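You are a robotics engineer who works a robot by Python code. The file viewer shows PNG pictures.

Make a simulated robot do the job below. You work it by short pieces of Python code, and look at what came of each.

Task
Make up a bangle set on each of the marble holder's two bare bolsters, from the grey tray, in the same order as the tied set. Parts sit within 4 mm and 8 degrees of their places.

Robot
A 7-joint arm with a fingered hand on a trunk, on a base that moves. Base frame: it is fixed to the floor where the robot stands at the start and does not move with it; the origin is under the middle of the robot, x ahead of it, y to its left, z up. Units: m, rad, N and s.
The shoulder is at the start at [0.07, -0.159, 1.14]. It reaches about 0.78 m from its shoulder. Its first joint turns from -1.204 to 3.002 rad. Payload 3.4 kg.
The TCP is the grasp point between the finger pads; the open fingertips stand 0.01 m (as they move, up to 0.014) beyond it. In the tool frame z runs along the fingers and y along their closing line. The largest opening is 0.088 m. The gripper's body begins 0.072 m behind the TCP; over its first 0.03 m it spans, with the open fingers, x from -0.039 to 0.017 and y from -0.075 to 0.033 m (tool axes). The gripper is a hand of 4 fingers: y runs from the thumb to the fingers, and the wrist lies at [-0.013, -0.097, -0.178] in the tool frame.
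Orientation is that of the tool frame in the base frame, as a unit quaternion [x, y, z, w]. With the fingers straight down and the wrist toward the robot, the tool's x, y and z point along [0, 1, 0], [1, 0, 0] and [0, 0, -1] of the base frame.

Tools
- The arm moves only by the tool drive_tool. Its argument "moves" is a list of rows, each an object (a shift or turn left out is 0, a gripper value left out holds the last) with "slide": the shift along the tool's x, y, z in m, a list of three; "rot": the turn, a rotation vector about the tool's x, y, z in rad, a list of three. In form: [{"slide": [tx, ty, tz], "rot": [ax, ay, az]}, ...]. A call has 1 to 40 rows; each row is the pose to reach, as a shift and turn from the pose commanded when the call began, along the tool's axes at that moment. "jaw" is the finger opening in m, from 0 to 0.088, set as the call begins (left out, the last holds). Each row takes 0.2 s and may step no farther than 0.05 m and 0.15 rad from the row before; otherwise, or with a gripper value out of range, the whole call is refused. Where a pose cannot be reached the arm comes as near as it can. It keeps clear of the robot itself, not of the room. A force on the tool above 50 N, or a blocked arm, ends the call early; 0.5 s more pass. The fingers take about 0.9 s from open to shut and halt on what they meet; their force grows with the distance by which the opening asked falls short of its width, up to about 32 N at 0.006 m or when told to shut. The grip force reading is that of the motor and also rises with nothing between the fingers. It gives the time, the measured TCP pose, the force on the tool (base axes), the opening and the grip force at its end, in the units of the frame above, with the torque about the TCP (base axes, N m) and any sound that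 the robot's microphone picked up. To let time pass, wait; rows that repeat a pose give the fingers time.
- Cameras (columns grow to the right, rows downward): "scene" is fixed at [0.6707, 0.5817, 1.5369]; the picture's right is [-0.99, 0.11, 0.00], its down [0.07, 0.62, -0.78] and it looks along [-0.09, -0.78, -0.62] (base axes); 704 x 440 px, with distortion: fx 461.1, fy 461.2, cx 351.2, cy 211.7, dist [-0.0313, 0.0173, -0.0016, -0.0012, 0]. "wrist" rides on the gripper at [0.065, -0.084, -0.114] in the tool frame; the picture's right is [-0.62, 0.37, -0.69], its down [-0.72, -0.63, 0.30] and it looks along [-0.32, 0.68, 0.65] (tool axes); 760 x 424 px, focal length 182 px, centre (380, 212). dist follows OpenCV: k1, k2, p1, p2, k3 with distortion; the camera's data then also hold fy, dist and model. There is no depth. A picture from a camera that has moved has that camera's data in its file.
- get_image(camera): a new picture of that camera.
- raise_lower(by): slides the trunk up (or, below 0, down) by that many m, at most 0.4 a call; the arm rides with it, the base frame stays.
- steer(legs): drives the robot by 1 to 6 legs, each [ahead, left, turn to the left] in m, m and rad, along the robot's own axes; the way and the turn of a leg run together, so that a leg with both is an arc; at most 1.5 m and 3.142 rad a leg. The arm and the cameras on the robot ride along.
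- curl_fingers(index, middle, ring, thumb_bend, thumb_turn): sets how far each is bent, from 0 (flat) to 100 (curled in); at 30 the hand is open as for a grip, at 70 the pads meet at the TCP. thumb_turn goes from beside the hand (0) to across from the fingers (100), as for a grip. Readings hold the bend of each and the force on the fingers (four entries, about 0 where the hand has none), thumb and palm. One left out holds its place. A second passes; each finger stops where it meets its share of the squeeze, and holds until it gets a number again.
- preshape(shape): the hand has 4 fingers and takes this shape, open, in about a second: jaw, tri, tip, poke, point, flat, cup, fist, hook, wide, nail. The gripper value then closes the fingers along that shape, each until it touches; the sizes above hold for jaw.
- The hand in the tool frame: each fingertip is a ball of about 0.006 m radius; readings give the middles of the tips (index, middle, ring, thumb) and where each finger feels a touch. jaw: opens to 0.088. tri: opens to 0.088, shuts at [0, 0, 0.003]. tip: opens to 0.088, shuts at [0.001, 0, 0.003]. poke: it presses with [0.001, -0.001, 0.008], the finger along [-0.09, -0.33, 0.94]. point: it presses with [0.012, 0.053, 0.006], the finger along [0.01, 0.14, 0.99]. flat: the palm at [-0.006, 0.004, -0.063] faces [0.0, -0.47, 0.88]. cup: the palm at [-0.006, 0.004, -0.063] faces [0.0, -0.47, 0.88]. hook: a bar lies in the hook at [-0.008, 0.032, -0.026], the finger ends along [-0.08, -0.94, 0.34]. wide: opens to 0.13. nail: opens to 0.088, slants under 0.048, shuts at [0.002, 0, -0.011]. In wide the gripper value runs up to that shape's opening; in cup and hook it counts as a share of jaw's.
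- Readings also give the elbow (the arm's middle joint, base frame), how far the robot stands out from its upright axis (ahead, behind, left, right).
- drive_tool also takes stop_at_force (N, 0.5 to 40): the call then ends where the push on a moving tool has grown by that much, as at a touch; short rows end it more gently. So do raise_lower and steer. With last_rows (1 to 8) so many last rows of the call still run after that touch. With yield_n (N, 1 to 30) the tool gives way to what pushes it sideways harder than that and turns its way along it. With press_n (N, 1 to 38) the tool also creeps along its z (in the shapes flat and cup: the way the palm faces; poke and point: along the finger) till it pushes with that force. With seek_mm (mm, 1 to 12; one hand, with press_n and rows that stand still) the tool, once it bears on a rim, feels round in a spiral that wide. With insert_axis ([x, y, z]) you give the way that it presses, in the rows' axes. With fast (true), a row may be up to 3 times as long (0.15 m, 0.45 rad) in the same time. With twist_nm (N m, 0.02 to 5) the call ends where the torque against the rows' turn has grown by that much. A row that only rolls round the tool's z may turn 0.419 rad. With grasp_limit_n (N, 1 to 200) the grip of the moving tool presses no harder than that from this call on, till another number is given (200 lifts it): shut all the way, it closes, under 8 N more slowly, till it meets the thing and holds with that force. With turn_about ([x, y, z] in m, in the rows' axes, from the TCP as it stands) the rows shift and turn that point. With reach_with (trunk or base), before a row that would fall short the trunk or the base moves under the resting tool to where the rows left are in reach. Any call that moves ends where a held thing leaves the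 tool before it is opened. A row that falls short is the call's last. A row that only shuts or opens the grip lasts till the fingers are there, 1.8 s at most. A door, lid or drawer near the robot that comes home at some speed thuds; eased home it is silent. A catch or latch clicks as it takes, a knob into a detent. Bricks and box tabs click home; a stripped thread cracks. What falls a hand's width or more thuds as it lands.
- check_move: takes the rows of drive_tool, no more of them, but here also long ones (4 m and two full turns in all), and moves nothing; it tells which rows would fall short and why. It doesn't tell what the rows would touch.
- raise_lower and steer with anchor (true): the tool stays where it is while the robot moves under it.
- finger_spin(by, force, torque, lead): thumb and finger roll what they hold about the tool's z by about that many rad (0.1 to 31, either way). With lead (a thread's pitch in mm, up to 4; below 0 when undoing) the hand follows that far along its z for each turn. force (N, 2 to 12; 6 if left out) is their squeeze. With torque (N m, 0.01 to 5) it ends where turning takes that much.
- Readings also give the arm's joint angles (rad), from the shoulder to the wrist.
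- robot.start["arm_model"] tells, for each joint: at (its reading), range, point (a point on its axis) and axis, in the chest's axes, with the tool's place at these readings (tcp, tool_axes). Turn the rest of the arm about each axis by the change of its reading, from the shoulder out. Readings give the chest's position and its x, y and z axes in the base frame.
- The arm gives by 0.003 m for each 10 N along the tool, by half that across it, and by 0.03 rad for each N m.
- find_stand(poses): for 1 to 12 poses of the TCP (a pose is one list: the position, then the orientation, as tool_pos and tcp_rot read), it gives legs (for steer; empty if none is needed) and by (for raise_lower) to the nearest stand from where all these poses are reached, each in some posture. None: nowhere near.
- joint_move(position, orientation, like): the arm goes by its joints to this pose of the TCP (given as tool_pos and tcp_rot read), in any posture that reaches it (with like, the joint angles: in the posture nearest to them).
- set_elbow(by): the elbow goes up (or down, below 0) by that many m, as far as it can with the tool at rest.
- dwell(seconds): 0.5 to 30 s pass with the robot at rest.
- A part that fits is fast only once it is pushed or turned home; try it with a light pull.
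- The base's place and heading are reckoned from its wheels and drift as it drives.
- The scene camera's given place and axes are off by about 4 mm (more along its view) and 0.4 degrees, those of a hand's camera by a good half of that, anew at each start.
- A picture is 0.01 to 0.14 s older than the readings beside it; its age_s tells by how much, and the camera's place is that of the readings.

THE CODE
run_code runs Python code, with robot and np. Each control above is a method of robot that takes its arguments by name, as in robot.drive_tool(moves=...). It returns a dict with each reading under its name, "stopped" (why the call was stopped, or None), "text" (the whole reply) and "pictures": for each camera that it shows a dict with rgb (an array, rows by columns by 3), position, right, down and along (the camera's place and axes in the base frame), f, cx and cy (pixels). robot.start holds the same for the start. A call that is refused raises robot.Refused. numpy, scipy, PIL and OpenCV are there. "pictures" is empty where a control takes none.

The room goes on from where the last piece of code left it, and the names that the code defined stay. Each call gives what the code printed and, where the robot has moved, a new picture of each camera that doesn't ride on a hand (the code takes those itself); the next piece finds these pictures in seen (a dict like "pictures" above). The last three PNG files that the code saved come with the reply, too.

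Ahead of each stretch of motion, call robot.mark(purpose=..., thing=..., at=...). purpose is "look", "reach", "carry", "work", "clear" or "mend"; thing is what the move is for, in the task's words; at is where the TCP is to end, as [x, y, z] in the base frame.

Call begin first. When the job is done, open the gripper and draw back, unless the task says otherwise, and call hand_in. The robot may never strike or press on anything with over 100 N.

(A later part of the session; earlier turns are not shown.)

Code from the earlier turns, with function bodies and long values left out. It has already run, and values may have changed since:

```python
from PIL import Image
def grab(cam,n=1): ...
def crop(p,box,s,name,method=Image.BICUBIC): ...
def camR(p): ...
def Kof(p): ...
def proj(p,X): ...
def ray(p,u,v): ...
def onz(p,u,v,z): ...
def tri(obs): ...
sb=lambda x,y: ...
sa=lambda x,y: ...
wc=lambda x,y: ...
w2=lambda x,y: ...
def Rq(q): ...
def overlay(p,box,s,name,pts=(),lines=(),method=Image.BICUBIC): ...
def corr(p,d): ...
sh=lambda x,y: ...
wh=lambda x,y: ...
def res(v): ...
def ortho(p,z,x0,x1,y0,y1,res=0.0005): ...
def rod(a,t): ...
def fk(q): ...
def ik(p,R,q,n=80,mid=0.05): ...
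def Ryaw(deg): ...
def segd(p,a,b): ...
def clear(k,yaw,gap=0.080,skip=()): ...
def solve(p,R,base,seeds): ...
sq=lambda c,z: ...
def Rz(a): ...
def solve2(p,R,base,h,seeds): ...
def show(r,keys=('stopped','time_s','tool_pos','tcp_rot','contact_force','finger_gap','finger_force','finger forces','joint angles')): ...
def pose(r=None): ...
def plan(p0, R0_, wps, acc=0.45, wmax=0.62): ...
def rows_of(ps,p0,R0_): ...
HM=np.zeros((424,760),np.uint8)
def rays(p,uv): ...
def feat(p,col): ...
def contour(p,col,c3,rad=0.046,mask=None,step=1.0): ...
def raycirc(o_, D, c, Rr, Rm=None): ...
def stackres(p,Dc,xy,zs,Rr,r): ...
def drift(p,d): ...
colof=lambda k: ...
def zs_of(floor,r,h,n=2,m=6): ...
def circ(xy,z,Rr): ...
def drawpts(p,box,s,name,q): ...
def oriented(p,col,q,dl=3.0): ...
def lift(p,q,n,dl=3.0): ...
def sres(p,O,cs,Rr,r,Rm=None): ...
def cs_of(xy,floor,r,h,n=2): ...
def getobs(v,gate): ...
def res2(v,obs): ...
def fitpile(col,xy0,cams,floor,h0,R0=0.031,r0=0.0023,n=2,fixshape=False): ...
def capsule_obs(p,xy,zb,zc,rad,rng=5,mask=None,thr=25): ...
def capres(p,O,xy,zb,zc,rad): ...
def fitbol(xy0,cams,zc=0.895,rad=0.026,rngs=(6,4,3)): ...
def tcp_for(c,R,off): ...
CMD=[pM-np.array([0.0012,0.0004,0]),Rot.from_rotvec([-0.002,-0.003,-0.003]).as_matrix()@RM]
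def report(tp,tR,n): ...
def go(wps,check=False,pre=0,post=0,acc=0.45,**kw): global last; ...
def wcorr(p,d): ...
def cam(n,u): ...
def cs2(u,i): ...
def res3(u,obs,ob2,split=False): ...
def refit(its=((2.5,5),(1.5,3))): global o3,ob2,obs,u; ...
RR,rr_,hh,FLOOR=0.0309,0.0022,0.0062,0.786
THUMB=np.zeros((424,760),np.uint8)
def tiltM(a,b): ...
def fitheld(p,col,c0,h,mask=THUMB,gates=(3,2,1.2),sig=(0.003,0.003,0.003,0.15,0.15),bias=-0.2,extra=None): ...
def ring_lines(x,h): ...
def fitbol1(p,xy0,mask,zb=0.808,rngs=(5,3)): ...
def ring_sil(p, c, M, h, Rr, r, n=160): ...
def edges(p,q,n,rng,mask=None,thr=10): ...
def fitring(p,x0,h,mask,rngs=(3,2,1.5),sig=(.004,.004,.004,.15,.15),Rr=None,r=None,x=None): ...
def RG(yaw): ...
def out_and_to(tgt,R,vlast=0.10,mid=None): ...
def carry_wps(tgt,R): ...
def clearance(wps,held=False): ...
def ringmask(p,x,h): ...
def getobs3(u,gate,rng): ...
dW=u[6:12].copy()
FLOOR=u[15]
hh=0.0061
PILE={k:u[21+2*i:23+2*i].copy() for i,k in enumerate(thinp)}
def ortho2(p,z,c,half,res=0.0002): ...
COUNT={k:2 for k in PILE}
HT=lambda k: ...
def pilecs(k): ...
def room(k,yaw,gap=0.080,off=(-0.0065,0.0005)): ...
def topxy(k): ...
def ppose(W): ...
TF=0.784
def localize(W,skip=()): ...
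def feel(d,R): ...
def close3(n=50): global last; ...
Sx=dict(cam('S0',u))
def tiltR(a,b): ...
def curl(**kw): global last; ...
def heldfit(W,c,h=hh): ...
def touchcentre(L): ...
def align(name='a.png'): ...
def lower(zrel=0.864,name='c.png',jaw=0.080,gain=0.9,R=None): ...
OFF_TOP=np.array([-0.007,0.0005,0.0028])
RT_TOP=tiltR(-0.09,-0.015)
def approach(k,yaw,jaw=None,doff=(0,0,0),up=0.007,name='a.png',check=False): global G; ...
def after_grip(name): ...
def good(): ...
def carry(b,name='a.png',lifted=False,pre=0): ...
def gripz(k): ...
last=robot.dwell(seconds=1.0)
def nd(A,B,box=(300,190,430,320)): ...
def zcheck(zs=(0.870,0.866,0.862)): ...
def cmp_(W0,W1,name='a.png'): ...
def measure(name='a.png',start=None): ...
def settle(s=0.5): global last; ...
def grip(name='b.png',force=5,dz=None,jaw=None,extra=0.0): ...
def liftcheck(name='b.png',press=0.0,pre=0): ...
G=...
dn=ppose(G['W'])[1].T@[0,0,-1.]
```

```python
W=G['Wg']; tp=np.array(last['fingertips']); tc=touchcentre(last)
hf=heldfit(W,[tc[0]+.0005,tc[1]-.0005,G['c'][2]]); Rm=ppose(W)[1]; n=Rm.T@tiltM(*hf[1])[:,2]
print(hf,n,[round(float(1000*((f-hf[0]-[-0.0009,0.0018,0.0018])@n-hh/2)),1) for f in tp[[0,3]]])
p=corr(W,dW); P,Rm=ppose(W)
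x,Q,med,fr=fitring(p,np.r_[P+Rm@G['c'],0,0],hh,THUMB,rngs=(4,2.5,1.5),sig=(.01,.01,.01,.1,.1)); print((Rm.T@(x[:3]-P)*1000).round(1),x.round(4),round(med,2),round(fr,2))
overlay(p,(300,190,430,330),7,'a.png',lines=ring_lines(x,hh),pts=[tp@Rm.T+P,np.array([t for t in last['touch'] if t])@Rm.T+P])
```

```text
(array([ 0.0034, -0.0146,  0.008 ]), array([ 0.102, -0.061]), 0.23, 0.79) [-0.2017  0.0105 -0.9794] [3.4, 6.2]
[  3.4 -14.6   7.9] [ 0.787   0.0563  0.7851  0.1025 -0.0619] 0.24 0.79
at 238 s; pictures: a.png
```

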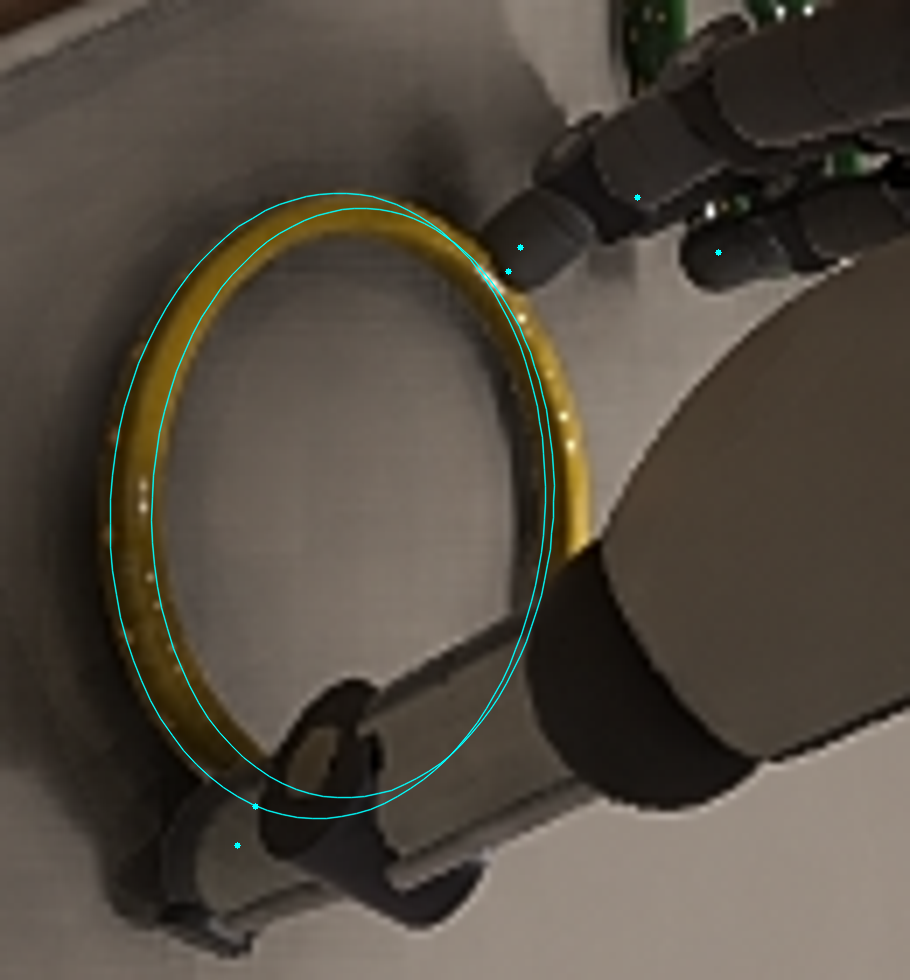

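```python
best=[]
for c0 in ([0.0025,-0.0155,0.004],[0.002,-0.015,0.005]):
  for t0 in ([0,0],[-0.04,0],[-0.04,-0.04],[0,-0.04],[-0.04,0.04]):
    x,Q,med,fr=fitring(p,np.r_[P+Rm@c0,t0],hh,THUMB,rngs=(2.5,1.5,1.5),sig=(.01,.01,.01,.1,.1)); print(c0,t0,(Rm.T@(x[:3]-P)*1000).round(1),x[3:].round(3),round(med,2),round(fr,2)); best.append((med/fr,x))
x=min(best,key=lambda a:a[0])[1]; c_=Rm.T@(x[:3]-P); n=Rm.T@tiltM(*x[3:])[:,2]
print(c_,n,[round(float(1000*((f-c_-[-0.0009,0.0018,0.0018])@n-hh/2)),1) for f in tp[[0,3]]])
overlay(p,(300,190,430,330),7,'a.png',lines=ring_lines(x,hh),pts=[tp@Rm.T+P,np.array([t for t in last['touch'] if t])@Rm.T+P])
```

```text
[0.0025, -0.0155, 0.004] [0, 0] [-1.6 -3.4 23.1] [ 0.044 -0.181] 0.22 0.74
[0.0025, -0.0155, 0.004] [-0.04, 0] [  3.4 -15.8   5.2] [ 0.041 -0.052] 0.14 0.81
[0.0025, -0.0155, 0.004] [-0.04, -0.04] [  3.4 -16.1   4.6] [ 0.033 -0.048] 0.16 0.82
[0.0025, -0.0155, 0.004] [0, -0.04] [  3.4 -16.    4.5] [ 0.03 -0.05] 0.15 0.83
[0.0025, -0.0155, 0.004] [-0.04, 0.04] [ 0.4 -7.9 17.3] [ 0.074 -0.151] 0.27 0.72
[0.002, -0.015, 0.005] [0, 0] [-1.6 -3.4 23. ] [ 0.042 -0.181] 0.22 0.72
[0.002, -0.015, 0.005] [-0.04, 0] [  2.7 -13.4   9.4] [ 0.076 -0.087] 0.22 0.78
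[0.002, -0.015, 0.005] [-0.04, -0.04] [  3.4 -16.1   4.5] [ 0.033 -0.048] 0.15 0.82
[0.002, -0.015, 0.005] [0, -0.04] [  3.4 -15.8   5.1] [ 0.04  -0.052] 0.14 0.81
[0.002, -0.015, 0.005] [-0.04, 0.04] [ 0.5 -8.  17.2] [ 0.075 -0.147] 0.28 0.73
[ 0.0034 -0.0158  0.0051] [-0.1406  0.0202 -0.9899] [1.0, 3.0]
at 238 s; pictures: a.png
```

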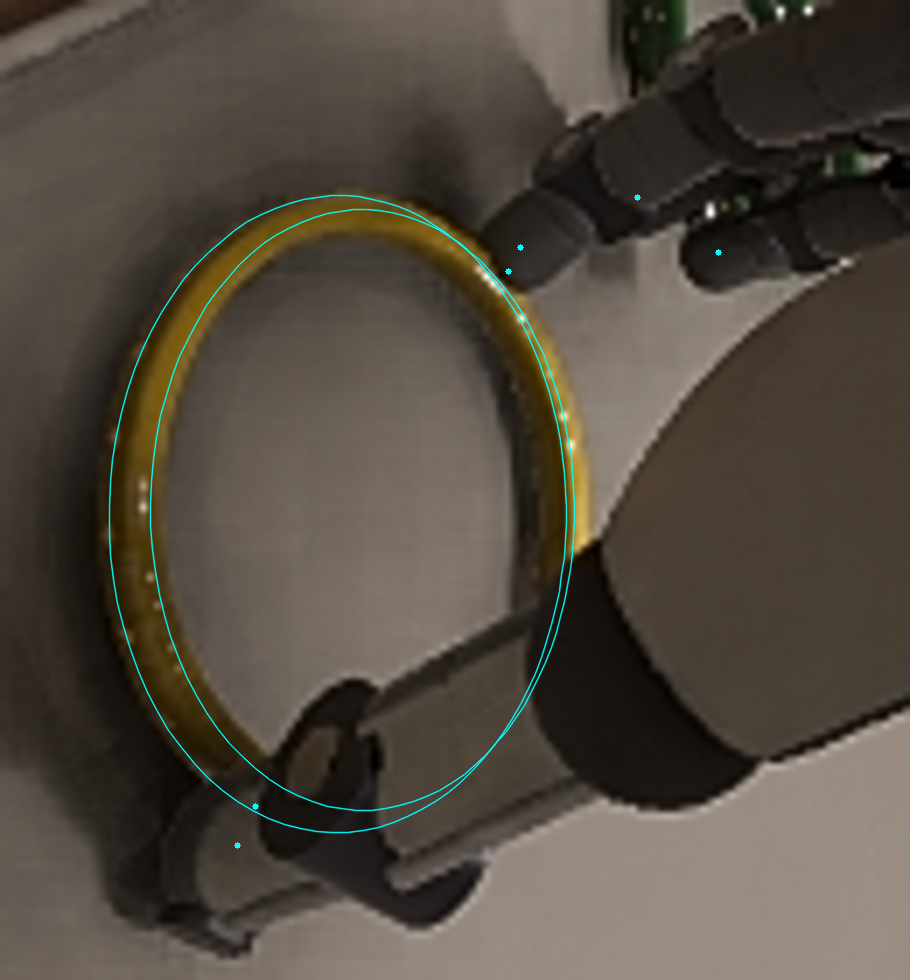

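```python
G['c']=np.array([0.003,-0.016,0.004])
print(liftcheck('b.png'))
W=grab('wrist',3); p=corr(W,dW); P,Rm=ppose(W); hf=heldfit(W,G['c']); x=np.r_[P+Rm@hf[0],hf[1]]
overlay(p,(300,190,430,330),7,'b.png',lines=ring_lines(x,hh))
```

```text
t 238.6 rows 3 stop None pos [0.8008 0.0534 0.8066] err mm [-0.2  0.3 -1.2] rot [-0.001  -0.0026 -0.0013] F [-0.2, 0.3, 0.8] gap 0.0593 ff [4.0, 0.0, 0.0, 0.0, 3.6, 0.1] [('touch', [[0.0044, 0.0172, 0.0027], None, None, [0.0002, -0.0488, 0.0016]])]
[[0.0046, 0.0212, 0.003], [-0.0084, 0.0454, 0.0031], [-0.023, 0.0472, -0.0004], [0.0005, -0.0528, 0.0003]] [57.0, 33.0, 33.0, 35.0, 98.0] below [-0.0, None, None, 1.0]
held (array([ 0.0034, -0.0169,  0.0041]), array([ 0.007, -0.058]), 0.12, 0.91) tip centres above top edge mm (index, thumb) [0.1, 2.3]
[  3.4 -14.6   8.1] [ 0.102 -0.062] 0.23 0.79
[  3.4 -17.    4.1] [ 0.007 -0.057] 0.11 0.91
True
at 239 s; pictures: scene, a.png, b.png
```

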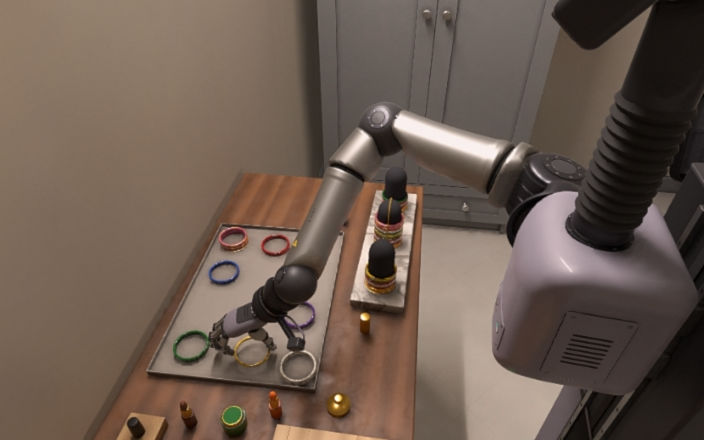

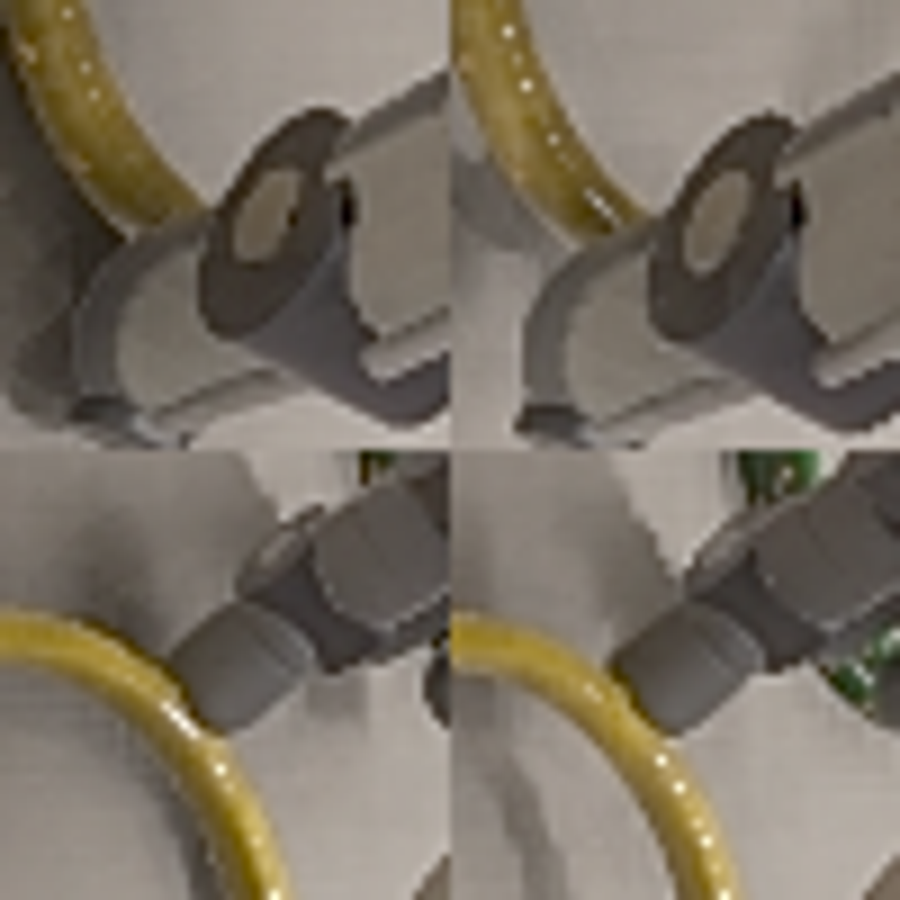

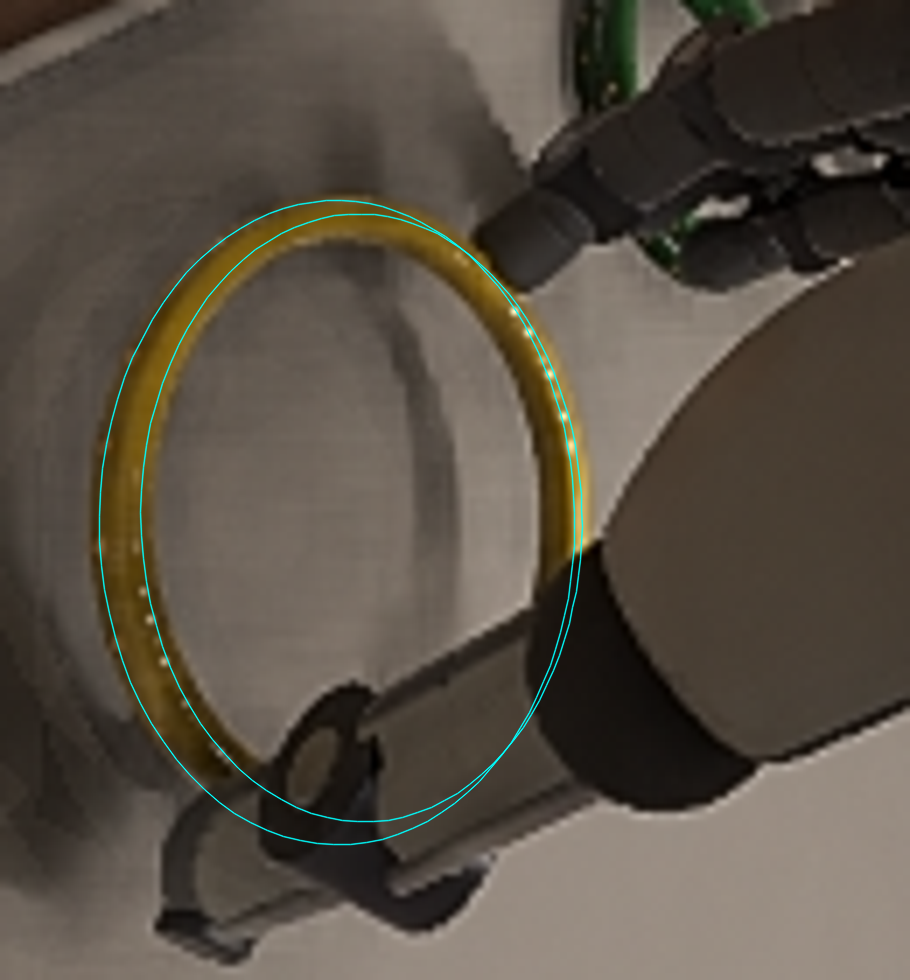

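```python
G['c']=np.array([0.003,-0.016,0.0045])
ok=carry('B',lifted=True)
if ok: zcheck((0.884,0.880,0.876))
```

```text
clear {'A': 65, 'B': -3, 'M': 27}
STOPPED time_s: 240.6
tool_pos: [0.7054, -0.0579, 0.9561]
tcp_rot: [0.793, 0.606, -0.02, 0.061]
contact_force: [0.3, 0.6, -0.2]
torque: [-0.05, 0.06, -0.05]
finger_gap: 0.0548
finger_force: 0.0
shape: fingers
bend: [56.0, 33.0, 33.0, 35.0, 98.0]
finger forces: [0.0, 0.0, 0.0, 0.0, 0.1, 0.0]
fingertips: [[0.0047, 0.022, 0.0032], [-0.0084, 0.0454, 0.0031], [-0.023, 0.0472, -0.0004], [0.0, -0.0482, 0.0026]]
joint angles: [2.276, 0.997, 0.742, 2.224, -2.187, -0.962, 1.302]
elbow: [0.3675, -0.1742, 1.2306]
joints allow a turn about the tool's z of: [2.094, -3.84]
trunk travel left (down, up): [-0.76, 0.08]
robot x, y, heading: [0.307, 0.2584, -0.358]
stands out: [0.548, 0.26, 0.26, 0.456]
chest position: [0.3068, 0.2597, 1.1391]
chest axes: [[0.936, -0.3521, -0.0019], [0.3521, 0.936, -0.0005], [0.002, -0.0002, 1.0]]
heard: thud
stopped in row 9: the held thing left the tool; the commanded pose is now the measured one
t 240.6 rows 17 stop stopped in row 9: the held thing left the tool; the commanded pose is now the measured one pos [ 0.7054 -0.0579  0.9561] err mm [254.  289.9  31.6] rot [-0.0071 -0.0002  0.2927] F [0.3, 0.6, -0.2] gap 0.0548 ff [0.0, 0.0, 0.0, 0.0, 0.1, 0.0] [('heard', 'thud'), ('stopped in row 9', 'the held thing left the tool; the commanded pose is now the measured one')]
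LOST?
at 241 s; pictures: scene
```

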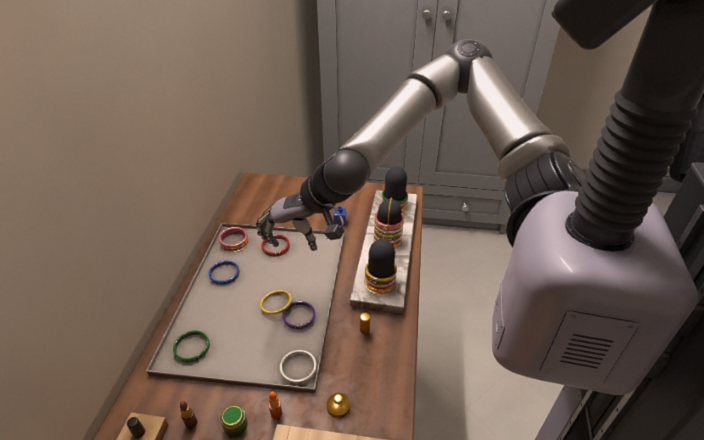

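```python
S=grab('scene',4); crop(S,(230,265,350,345),10,'a.png')
W=grab('wrist',4); Image.fromarray(W['rgb']).resize((1520,848),Image.BICUBIC).save('b.png')
crop(W,(220,130,400,290),6,'c.png')
```

```text
at 241 s; pictures: a.png, b.png, c.png
```

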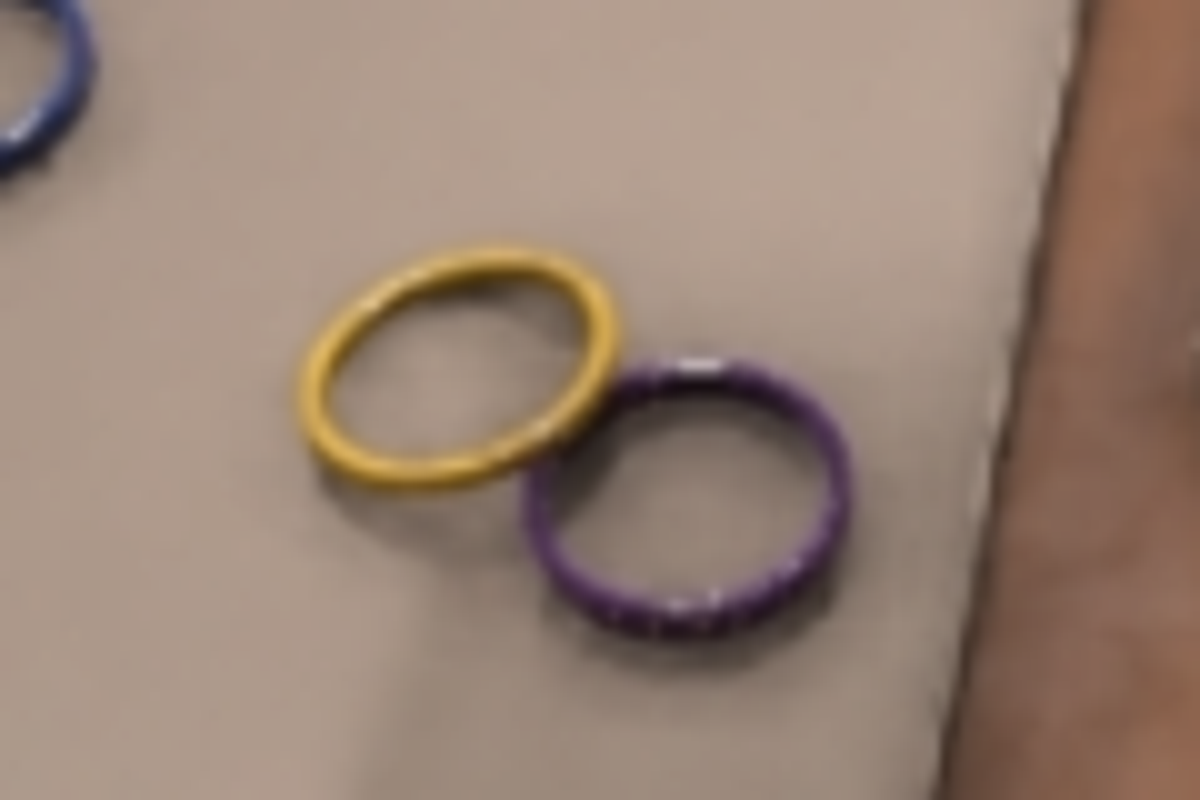

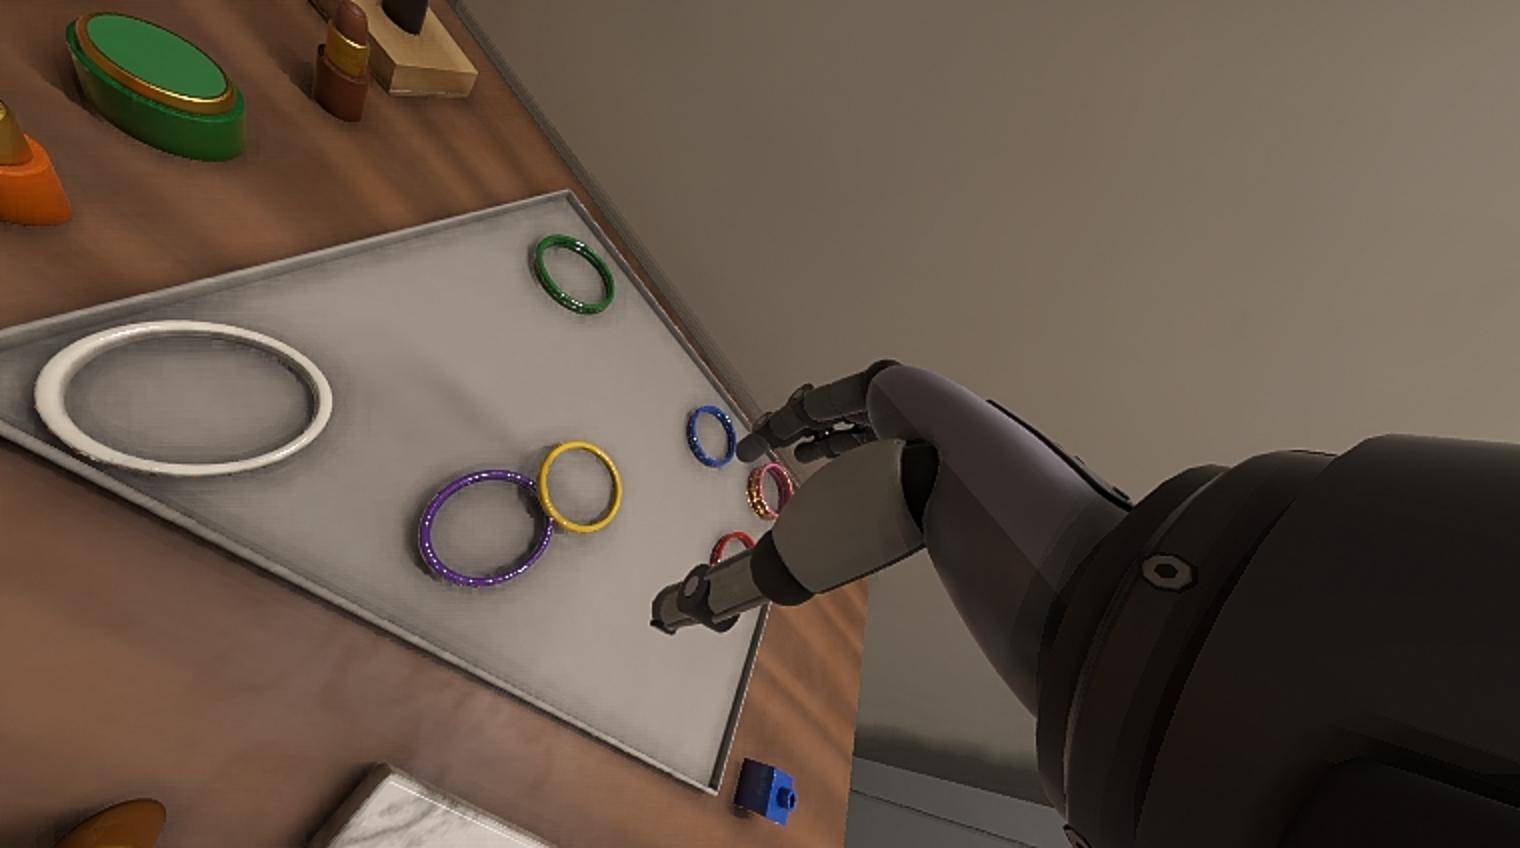

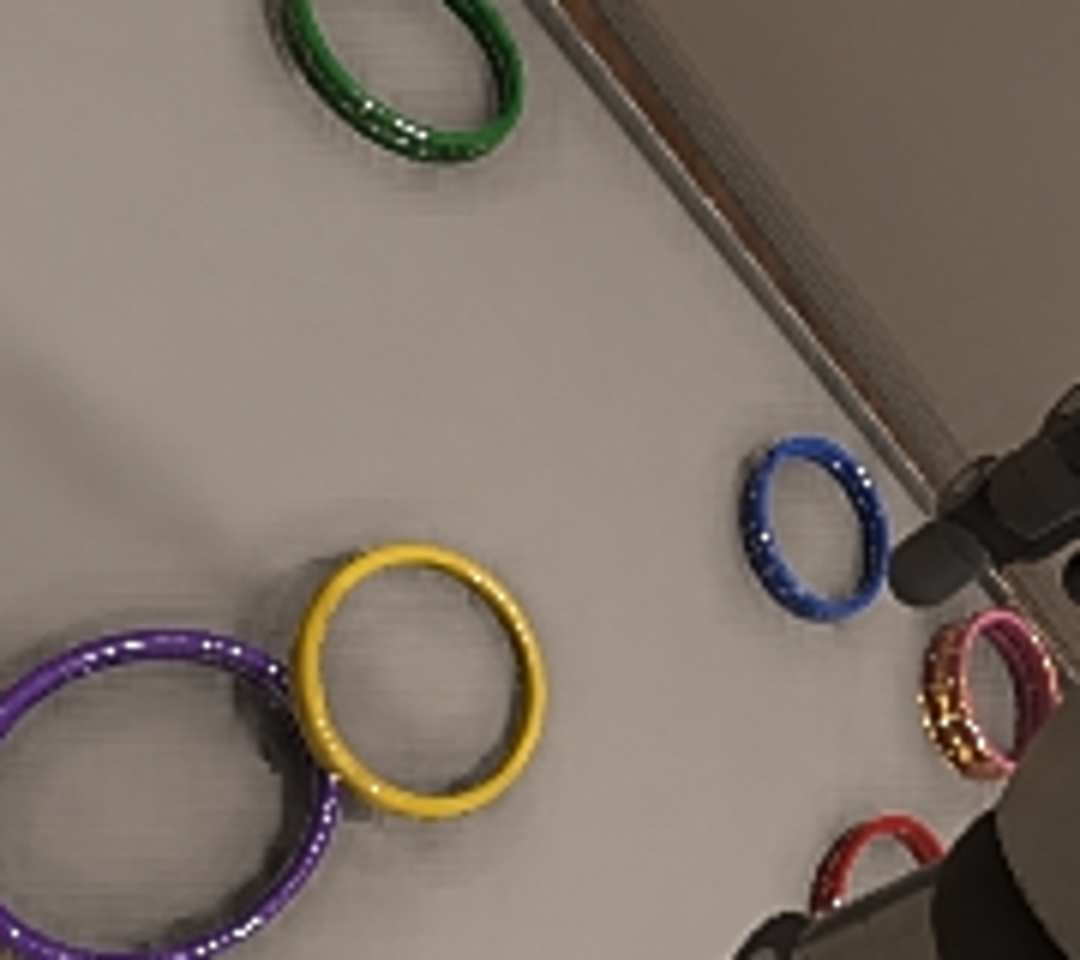

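```python
W=grab('wrist',4); Sn=dict(Sx); Sn['rgb']=grab('scene',4)['rgb']
COUNT['yellow']=0
xl,p,ob=localize(W); COUNT['yellow']=1; print(xl,ob)
c0=onz(Sn,276.0,301.5,0.795); print(c0)
u=PILE['purple']-c0[:2]; u/=np.linalg.norm(u); t0=0.19*np.array([u[1],-u[0]]); print(u,tiltM(*t0)[:,2])
res=[]
for q,nm,box in ((Sn,'a.png',(245,275,325,335)),(p,'b.png',(250,205,330,280))):
    x,Q,med,fr=fitring(q,np.r_[c0[:2],FLOOR+0.0092,t0],hh,None if q is Sn else HM,rngs=(3,2,1.5),sig=(.006,.006,.0007,.05,.05)); print(x.round(4),med,fr); res.append(x)
    overlay(q,box,12,nm,lines=ring_lines(x,hh)+[circ(PILE['purple'],FLOOR+2*hh,RR)])
```

```text
[-0.0018 -0.0017  0.0002 -0.0006  0.     -0.0004] {'blue': 94, 'purple': 197, 'green2': 129}
[ 0.7403 -0.0622  0.795 ]
[-0.7799  0.6259] [ 0.1473 -0.1182  0.982 ]
[ 0.7418 -0.0653  0.7948  0.1099  0.1589] 0.2762482705076573 0.9554140127388535
[ 0.7419 -0.0632  0.795   0.0647  0.0935] 0.2849412246185161 0.8
at 241 s; pictures: a.png, b.png
```

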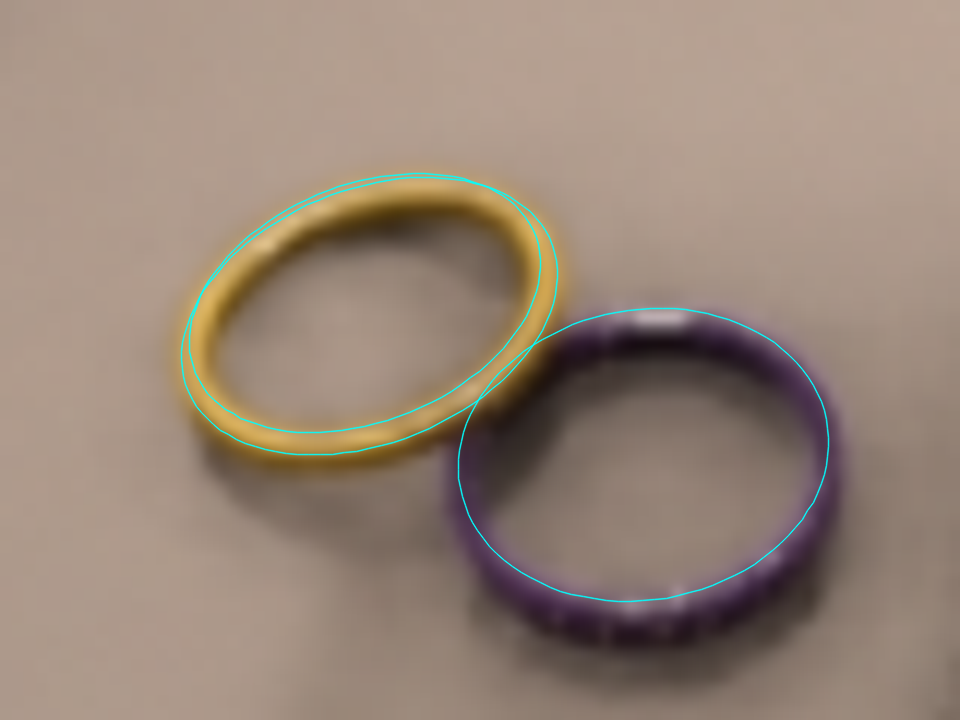

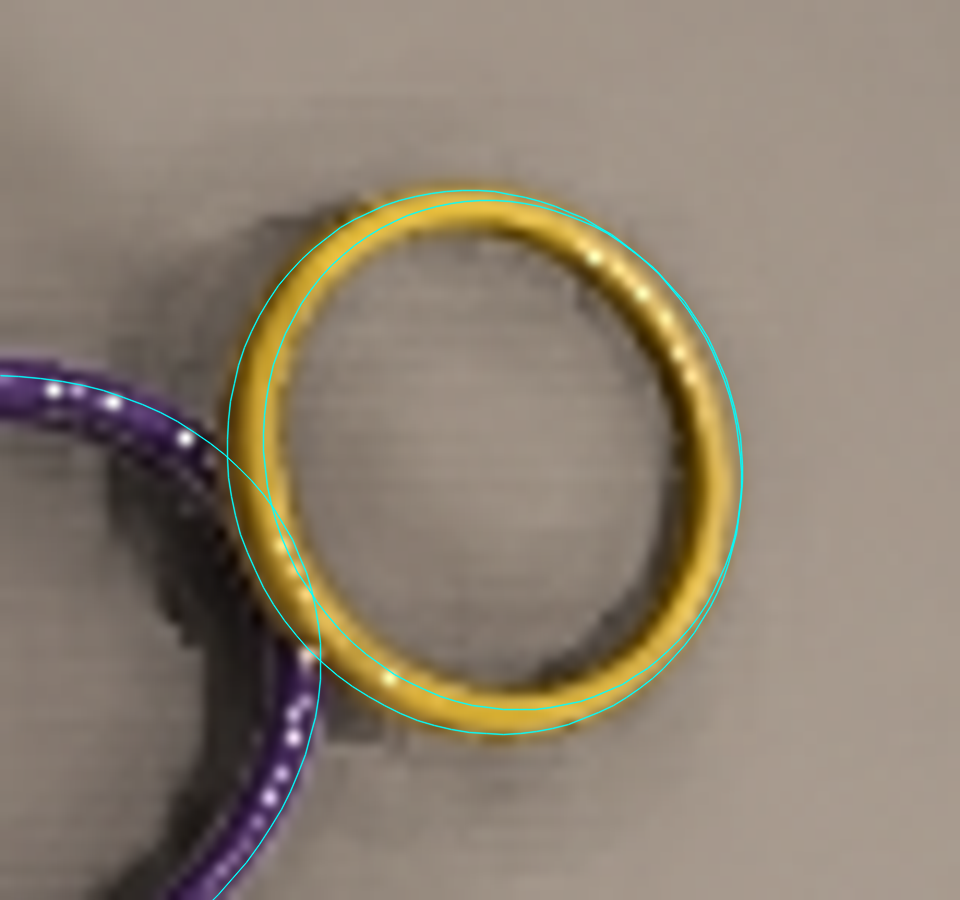

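```python
YC=np.array([0.742,-0.0645,TF+0.0092]); u=PILE['purple']-YC[:2]; u/=np.linalg.norm(u); YT=0.197*np.array([u[1],-u[0]])
def lean_pose(yaw,YC,frac=0.88,up=0.0015):
    R=tiltM(*(YT*frac))@Ryaw(yaw)@RT_TOP; off=OFF_TOP+[0,-0.001,0]
    return tcp_for(YC+[0,0,up],R,off),R
tipsC=np.array([[0.005,0.035,0.0035],[-0.009,0.037,0.0037],[-0.023,0.033,0.0002],[0,-0.039,0.0025]]); tipsO=np.array([[0.005,0.046,0.003],[-0.009,0.046,0.003],[-0.023,0.046,0.0],[0,-0.046,0.002]])
nrm=tiltM(*YT)[:,2]
for yaw in (40,50,58):
    T,R=lean_pose(yaw,YC); Wc=tipsC@R.T+T; Wo=tipsO@R.T+T
    print(yaw,'above floor',((Wc[:,2]-TF)*1000).round(1),((Wo[:,2]-TF)*1000).round(1),'above mid-plane',((Wc-YC)@nrm*1000).round(1),'to purple',((np.linalg.norm(Wo[:,:2]-PILE['purple'],axis=1)-0.039)*1000).round())
    WP=[(T+[0,0,0.045],R,0.12,0.015),(T+[0,0,0.012],R,0.07,0)]; print(clearance(WP)); go(WP+[(T,R,0.05,0)],check=True)
print(CMD[0],pose()[0])
```

```text
40 above floor [12.5  8.7  8.5 13.4] [12.8  9.2  8.5 14. ] above mid-plane [2.3 1.2 3.6 1.5] to purple [35. 44. 55. 23.]
{'A': 91, 'B': 257, 'M': 167}
13 every row is in reach
fingertips at the last pose, as now bent (base frame): [[0.753, -0.037, 0.797], [0.78, -0.032, 0.793], [0.79, -0.042, 0.793], [0.703, -0.086, 0.798]]
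50 above floor [13.6  9.8  9.5 12.3] [14.2 10.6  9.8 12.7] above mid-plane [2.1 1.  3.5 1.6] to purple [28. 39. 50. 30.]
{'A': 94, 'B': 264, 'M': 159}
14 every row is in reach
fingertips at the last pose, as now bent (base frame): [[0.749, -0.036, 0.798], [0.775, -0.026, 0.795], [0.787, -0.034, 0.794], [0.708, -0.093, 0.796]]
58 above floor [14.4 10.7 10.3 11.4] [15.3 11.7 11.  11.6] above mid-plane [2.  0.9 3.4 1.8] to purple [22. 34. 46. 36.]
{'A': 100, 'B': 264, 'M': 156}
16 every row is in reach
fingertips at the last pose, as now bent (base frame): [[0.746, -0.035, 0.798], [0.77, -0.022, 0.796], [0.783, -0.029, 0.795], [0.713, -0.097, 0.795]]
[ 0.7056 -0.0582  0.9573] [ 0.7054 -0.0579  0.9561]
at 241 s; pictures: scene
```

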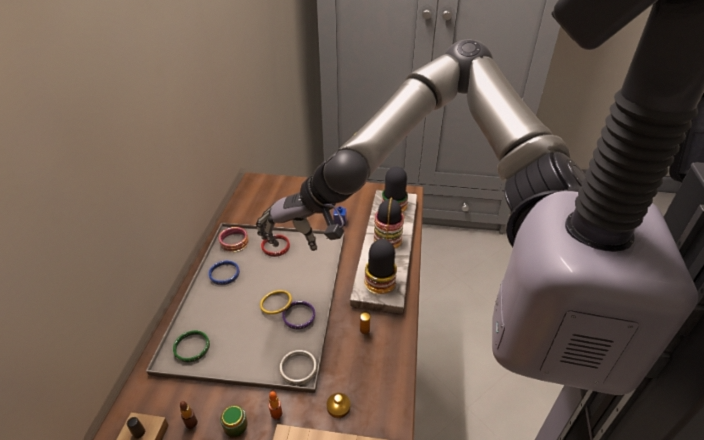

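```python
T,R=lean_pose(50,YC,up=0.0007)
G=dict(k='yellow',R=R,T=T,off=OFF_TOP.copy(),h=hh,RT=RT_TOP,low=False)
robot.mark(purpose='mend',thing='fallen yellow bangle on the grey tray',at=[float(a) for a in T])
go([(T+[0,0,0.045],R,0.12,0.015),(T+[0,0,0.010],R,0.07,0)],jaw=0.082,grasp_limit_n=5)
def measure_lean(name='a.png'):
    W=grab('wrist',4); COUNT['yellow']=0; x,p,ob=localize(W); COUNT['yellow']=1; P,Rm=ppose(W); Pt=P+x[:3]
    xr,Q,med,fr=fitring(p,np.r_[YC[:2],FLOOR+0.0092,YT],hh,HM,rngs=(4,2.5,1.5),sig=(.004,.004,.0002,.01,.01))
    T,R=lean_pose(50,np.r_[xr[:2],YC[2]],up=0.0007); G['d']=T-Pt; G['Pt']=Pt
    print('true',Pt,'true-cmd',((Pt-CMD[0])*1000).round(1),'true-reading',((Pt-pose()[0])*1000).round(1),ob,'ring',xr.round(4),med,fr,'move',(G['d']*1000).round(1))
    overlay(p,(280,180,440,330),6,name,lines=ring_lines(xr,hh),pts=[np.array(last['fingertips'])@Rm.T+Pt])
measure_lean()
```

```text
t 243.7 rows 13 stop None pos [ 0.7388 -0.0556  0.8105] err mm [1.1 4.7 2.1] rot [ 0.0005 -0.0004  0.0055] F [0.3, 0.1, -1.2] gap 0.0816 ff [0.0, 0.1, 0.0, 0.0, 0.0, 0.0] []
true [ 0.7388 -0.0548  0.8102] true-cmd [1.1 5.5 1.8] true-reading [ 0.   0.8 -0.3] {'blue': 184, 'purple': 243} ring [ 0.7411 -0.0625  0.795   0.1276  0.157 ] 0.1952333222693694 0.9612903225806452 move [ -2.   -3.5 -11.8]
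at 244 s; pictures: scene, a.png
```

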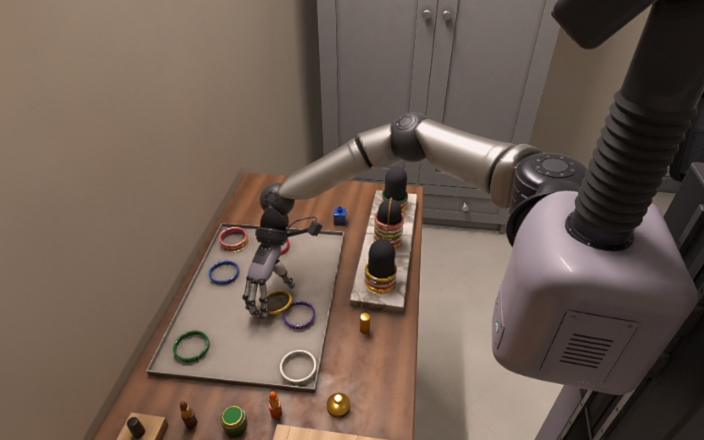

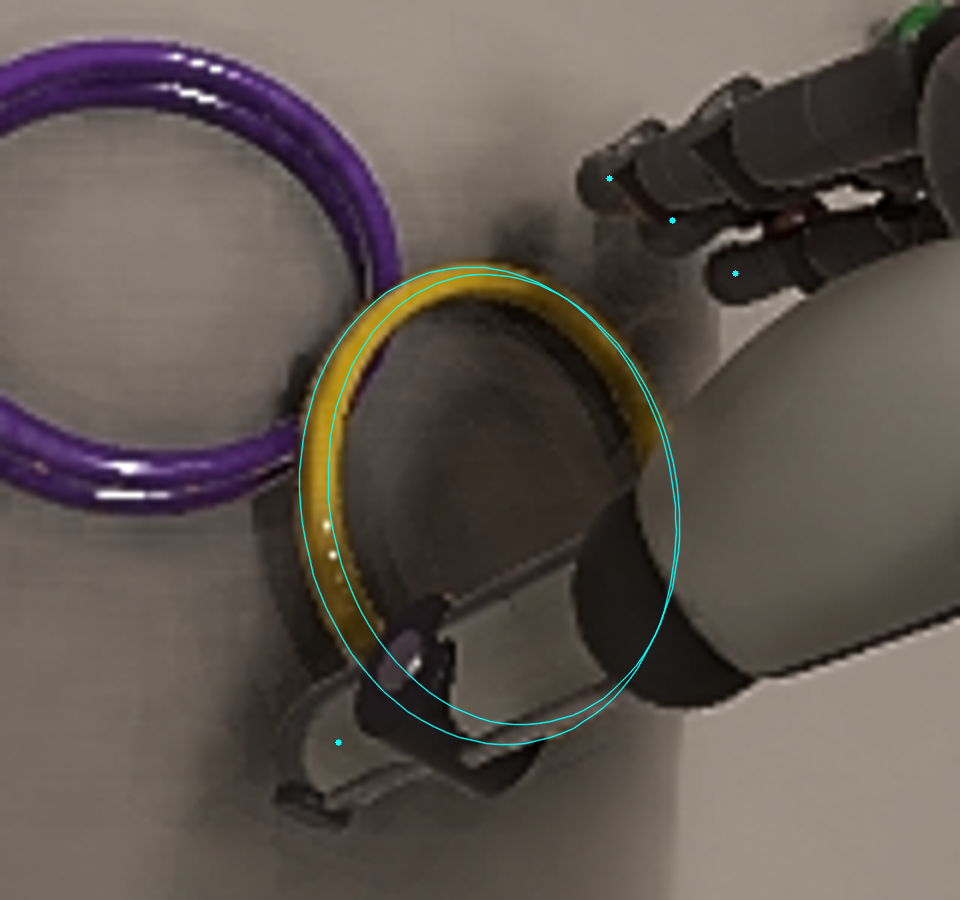

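```python
d=G['d']
go([(CMD[0]+[d[0],d[1],d[2]*0.4],CMD[1],0.03,0.002),(CMD[0]+d+[0,0,-0.0002],CMD[1],0.025,0)])
measure_lean()
if abs(G['d'][2])<0.0011 and np.linalg.norm(G['d'][:2])<0.003 and max(last['finger forces'])<0.5:
    go([],pre=1,jaw=0.0,grasp_limit_n=5); print(last['fingertips'],last['finger_force'])
    W=grab('wrist',3); crop(W,(300,190,430,320),6,'b.png')
    print([None if t is None else round(1000*(t[2]-f[2]),1) for t,f in zip(last['touch'],last['fingertips'])],touchcentre(last))
```

```text
t 244.8 rows 3 stop None pos [ 0.7371 -0.0592  0.7949] err mm [ 1.4  4.6 -1.5] rot [ 0.0005 -0.0004  0.0055] F [-0.1, -0.7, 0.9] gap 0.0816 ff [0.1, 0.6, 0.0, 0.0, 0.1, 0.1] [('touch', [None, [-0.0134, 0.0486, 0.0096], None, None])]
true [ 0.7372 -0.0589  0.7969] true-cmd [1.6 4.9 0.4] true-reading [0.1 0.3 2. ] {'blue': 119, 'purple': 253} ring [ 0.741  -0.0626  0.795   0.1245  0.1649] 0.1884351257378205 0.9492753623188406 move [-0.5  0.5  1.6]
at 245 s; pictures: scene, a.png
```

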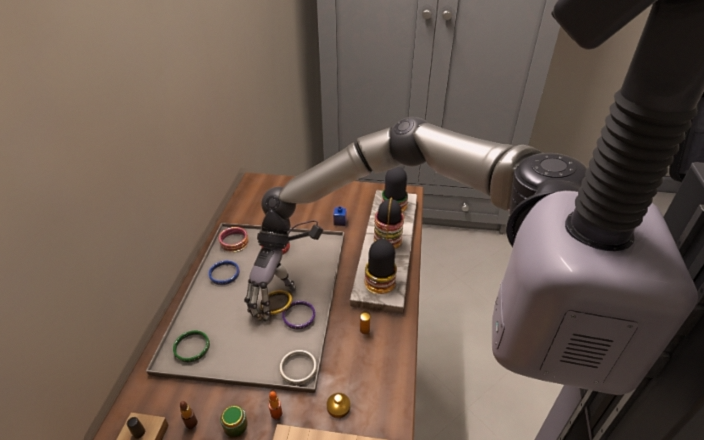

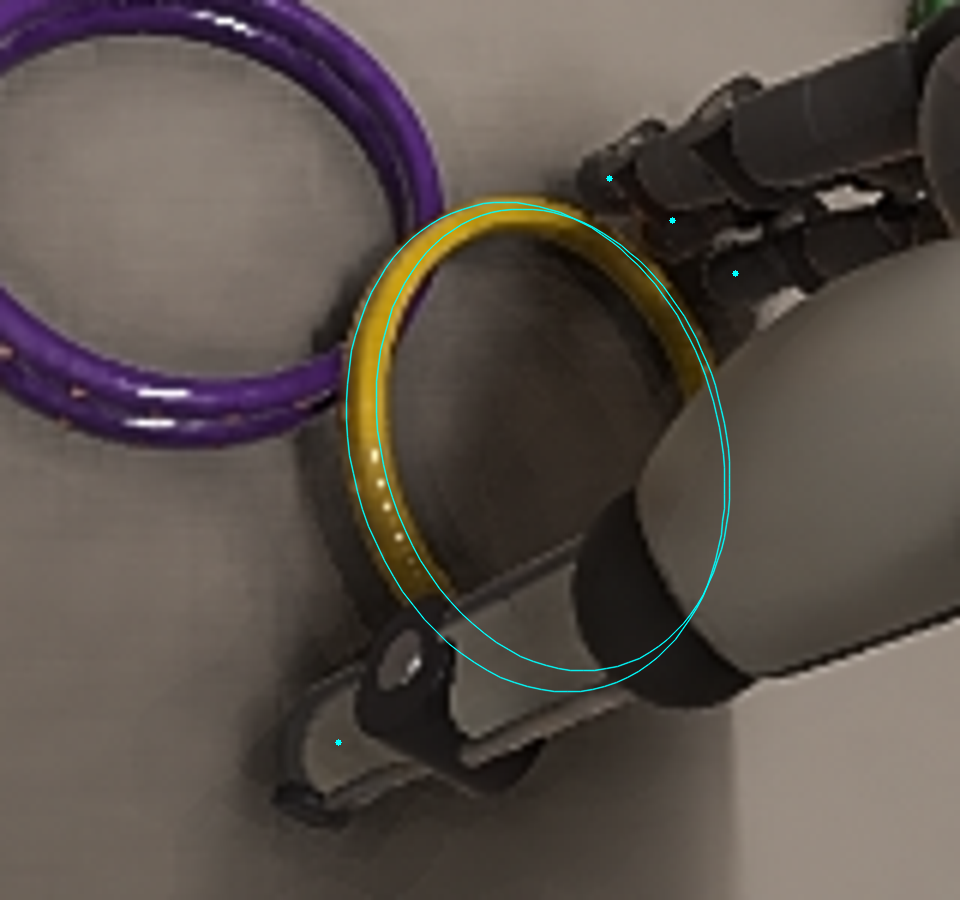

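```python
go([(CMD[0]+[-0.0003,0.0005,0.0020],CMD[1],0.02,0)])
measure_lean()
if abs(G['d'][2])<0.0012 and max(last['finger forces'])<0.4:
    go([],pre=1,jaw=0.0,grasp_limit_n=5); print(last['fingertips'],last['finger_force'])
    W=grab('wrist',3); crop(W,(300,190,430,320),6,'b.png')
    print([None if t is None else round(1000*(t[2]-f[2]),1) for t,f in zip(last['touch'],last['fingertips'])],touchcentre(last))
```

```text
t 245.6 rows 1 stop None pos [ 0.7364 -0.0593  0.799 ] err mm [1.  4.  0.6] rot [-0.0014  0.0003  0.0058] F [-1.0, 0.0, -0.7] gap 0.0816 ff [0.1, 0.0, 0.0, 0.0, 0.0, 0.0] []
true [ 0.7365 -0.0586  0.7988] true-cmd [1.2 4.7 0.3] true-reading [ 0.1  0.7 -0.2] {'blue': 126, 'purple': 250} ring [ 0.741  -0.0625  0.795   0.1266  0.164 ] 0.2052907548228564 0.9655172413793104 move [ 0.2  0.3 -0.3]
t 247.2 rows 1 stop None pos [ 0.7363 -0.0593  0.7992] err mm [0.9 4.  0.8] rot [-0.0014  0.0003  0.0058] F [0.8, -0.3, 0.1] gap 0.0703 ff [0.1, 2.4, 0.1, 0.1, 2.5, 0.0] [('mean force', [-0.09, -0.02, 0.16]), ('touch', [None, [-0.0103, 0.0339, 0.0033], None, [-0.0018, -0.0321, 0.0031]])]
[[0.0047, 0.0423, 0.0051], [-0.009, 0.0387, 0.004], [-0.0226, 0.0364, 0.0004], [-0.0008, -0.0366, 0.0033]] 5.0
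[None, -0.7, None, -0.2] [-0.0068  0.0008]
at 247 s; pictures: scene, a.png, b.png
```

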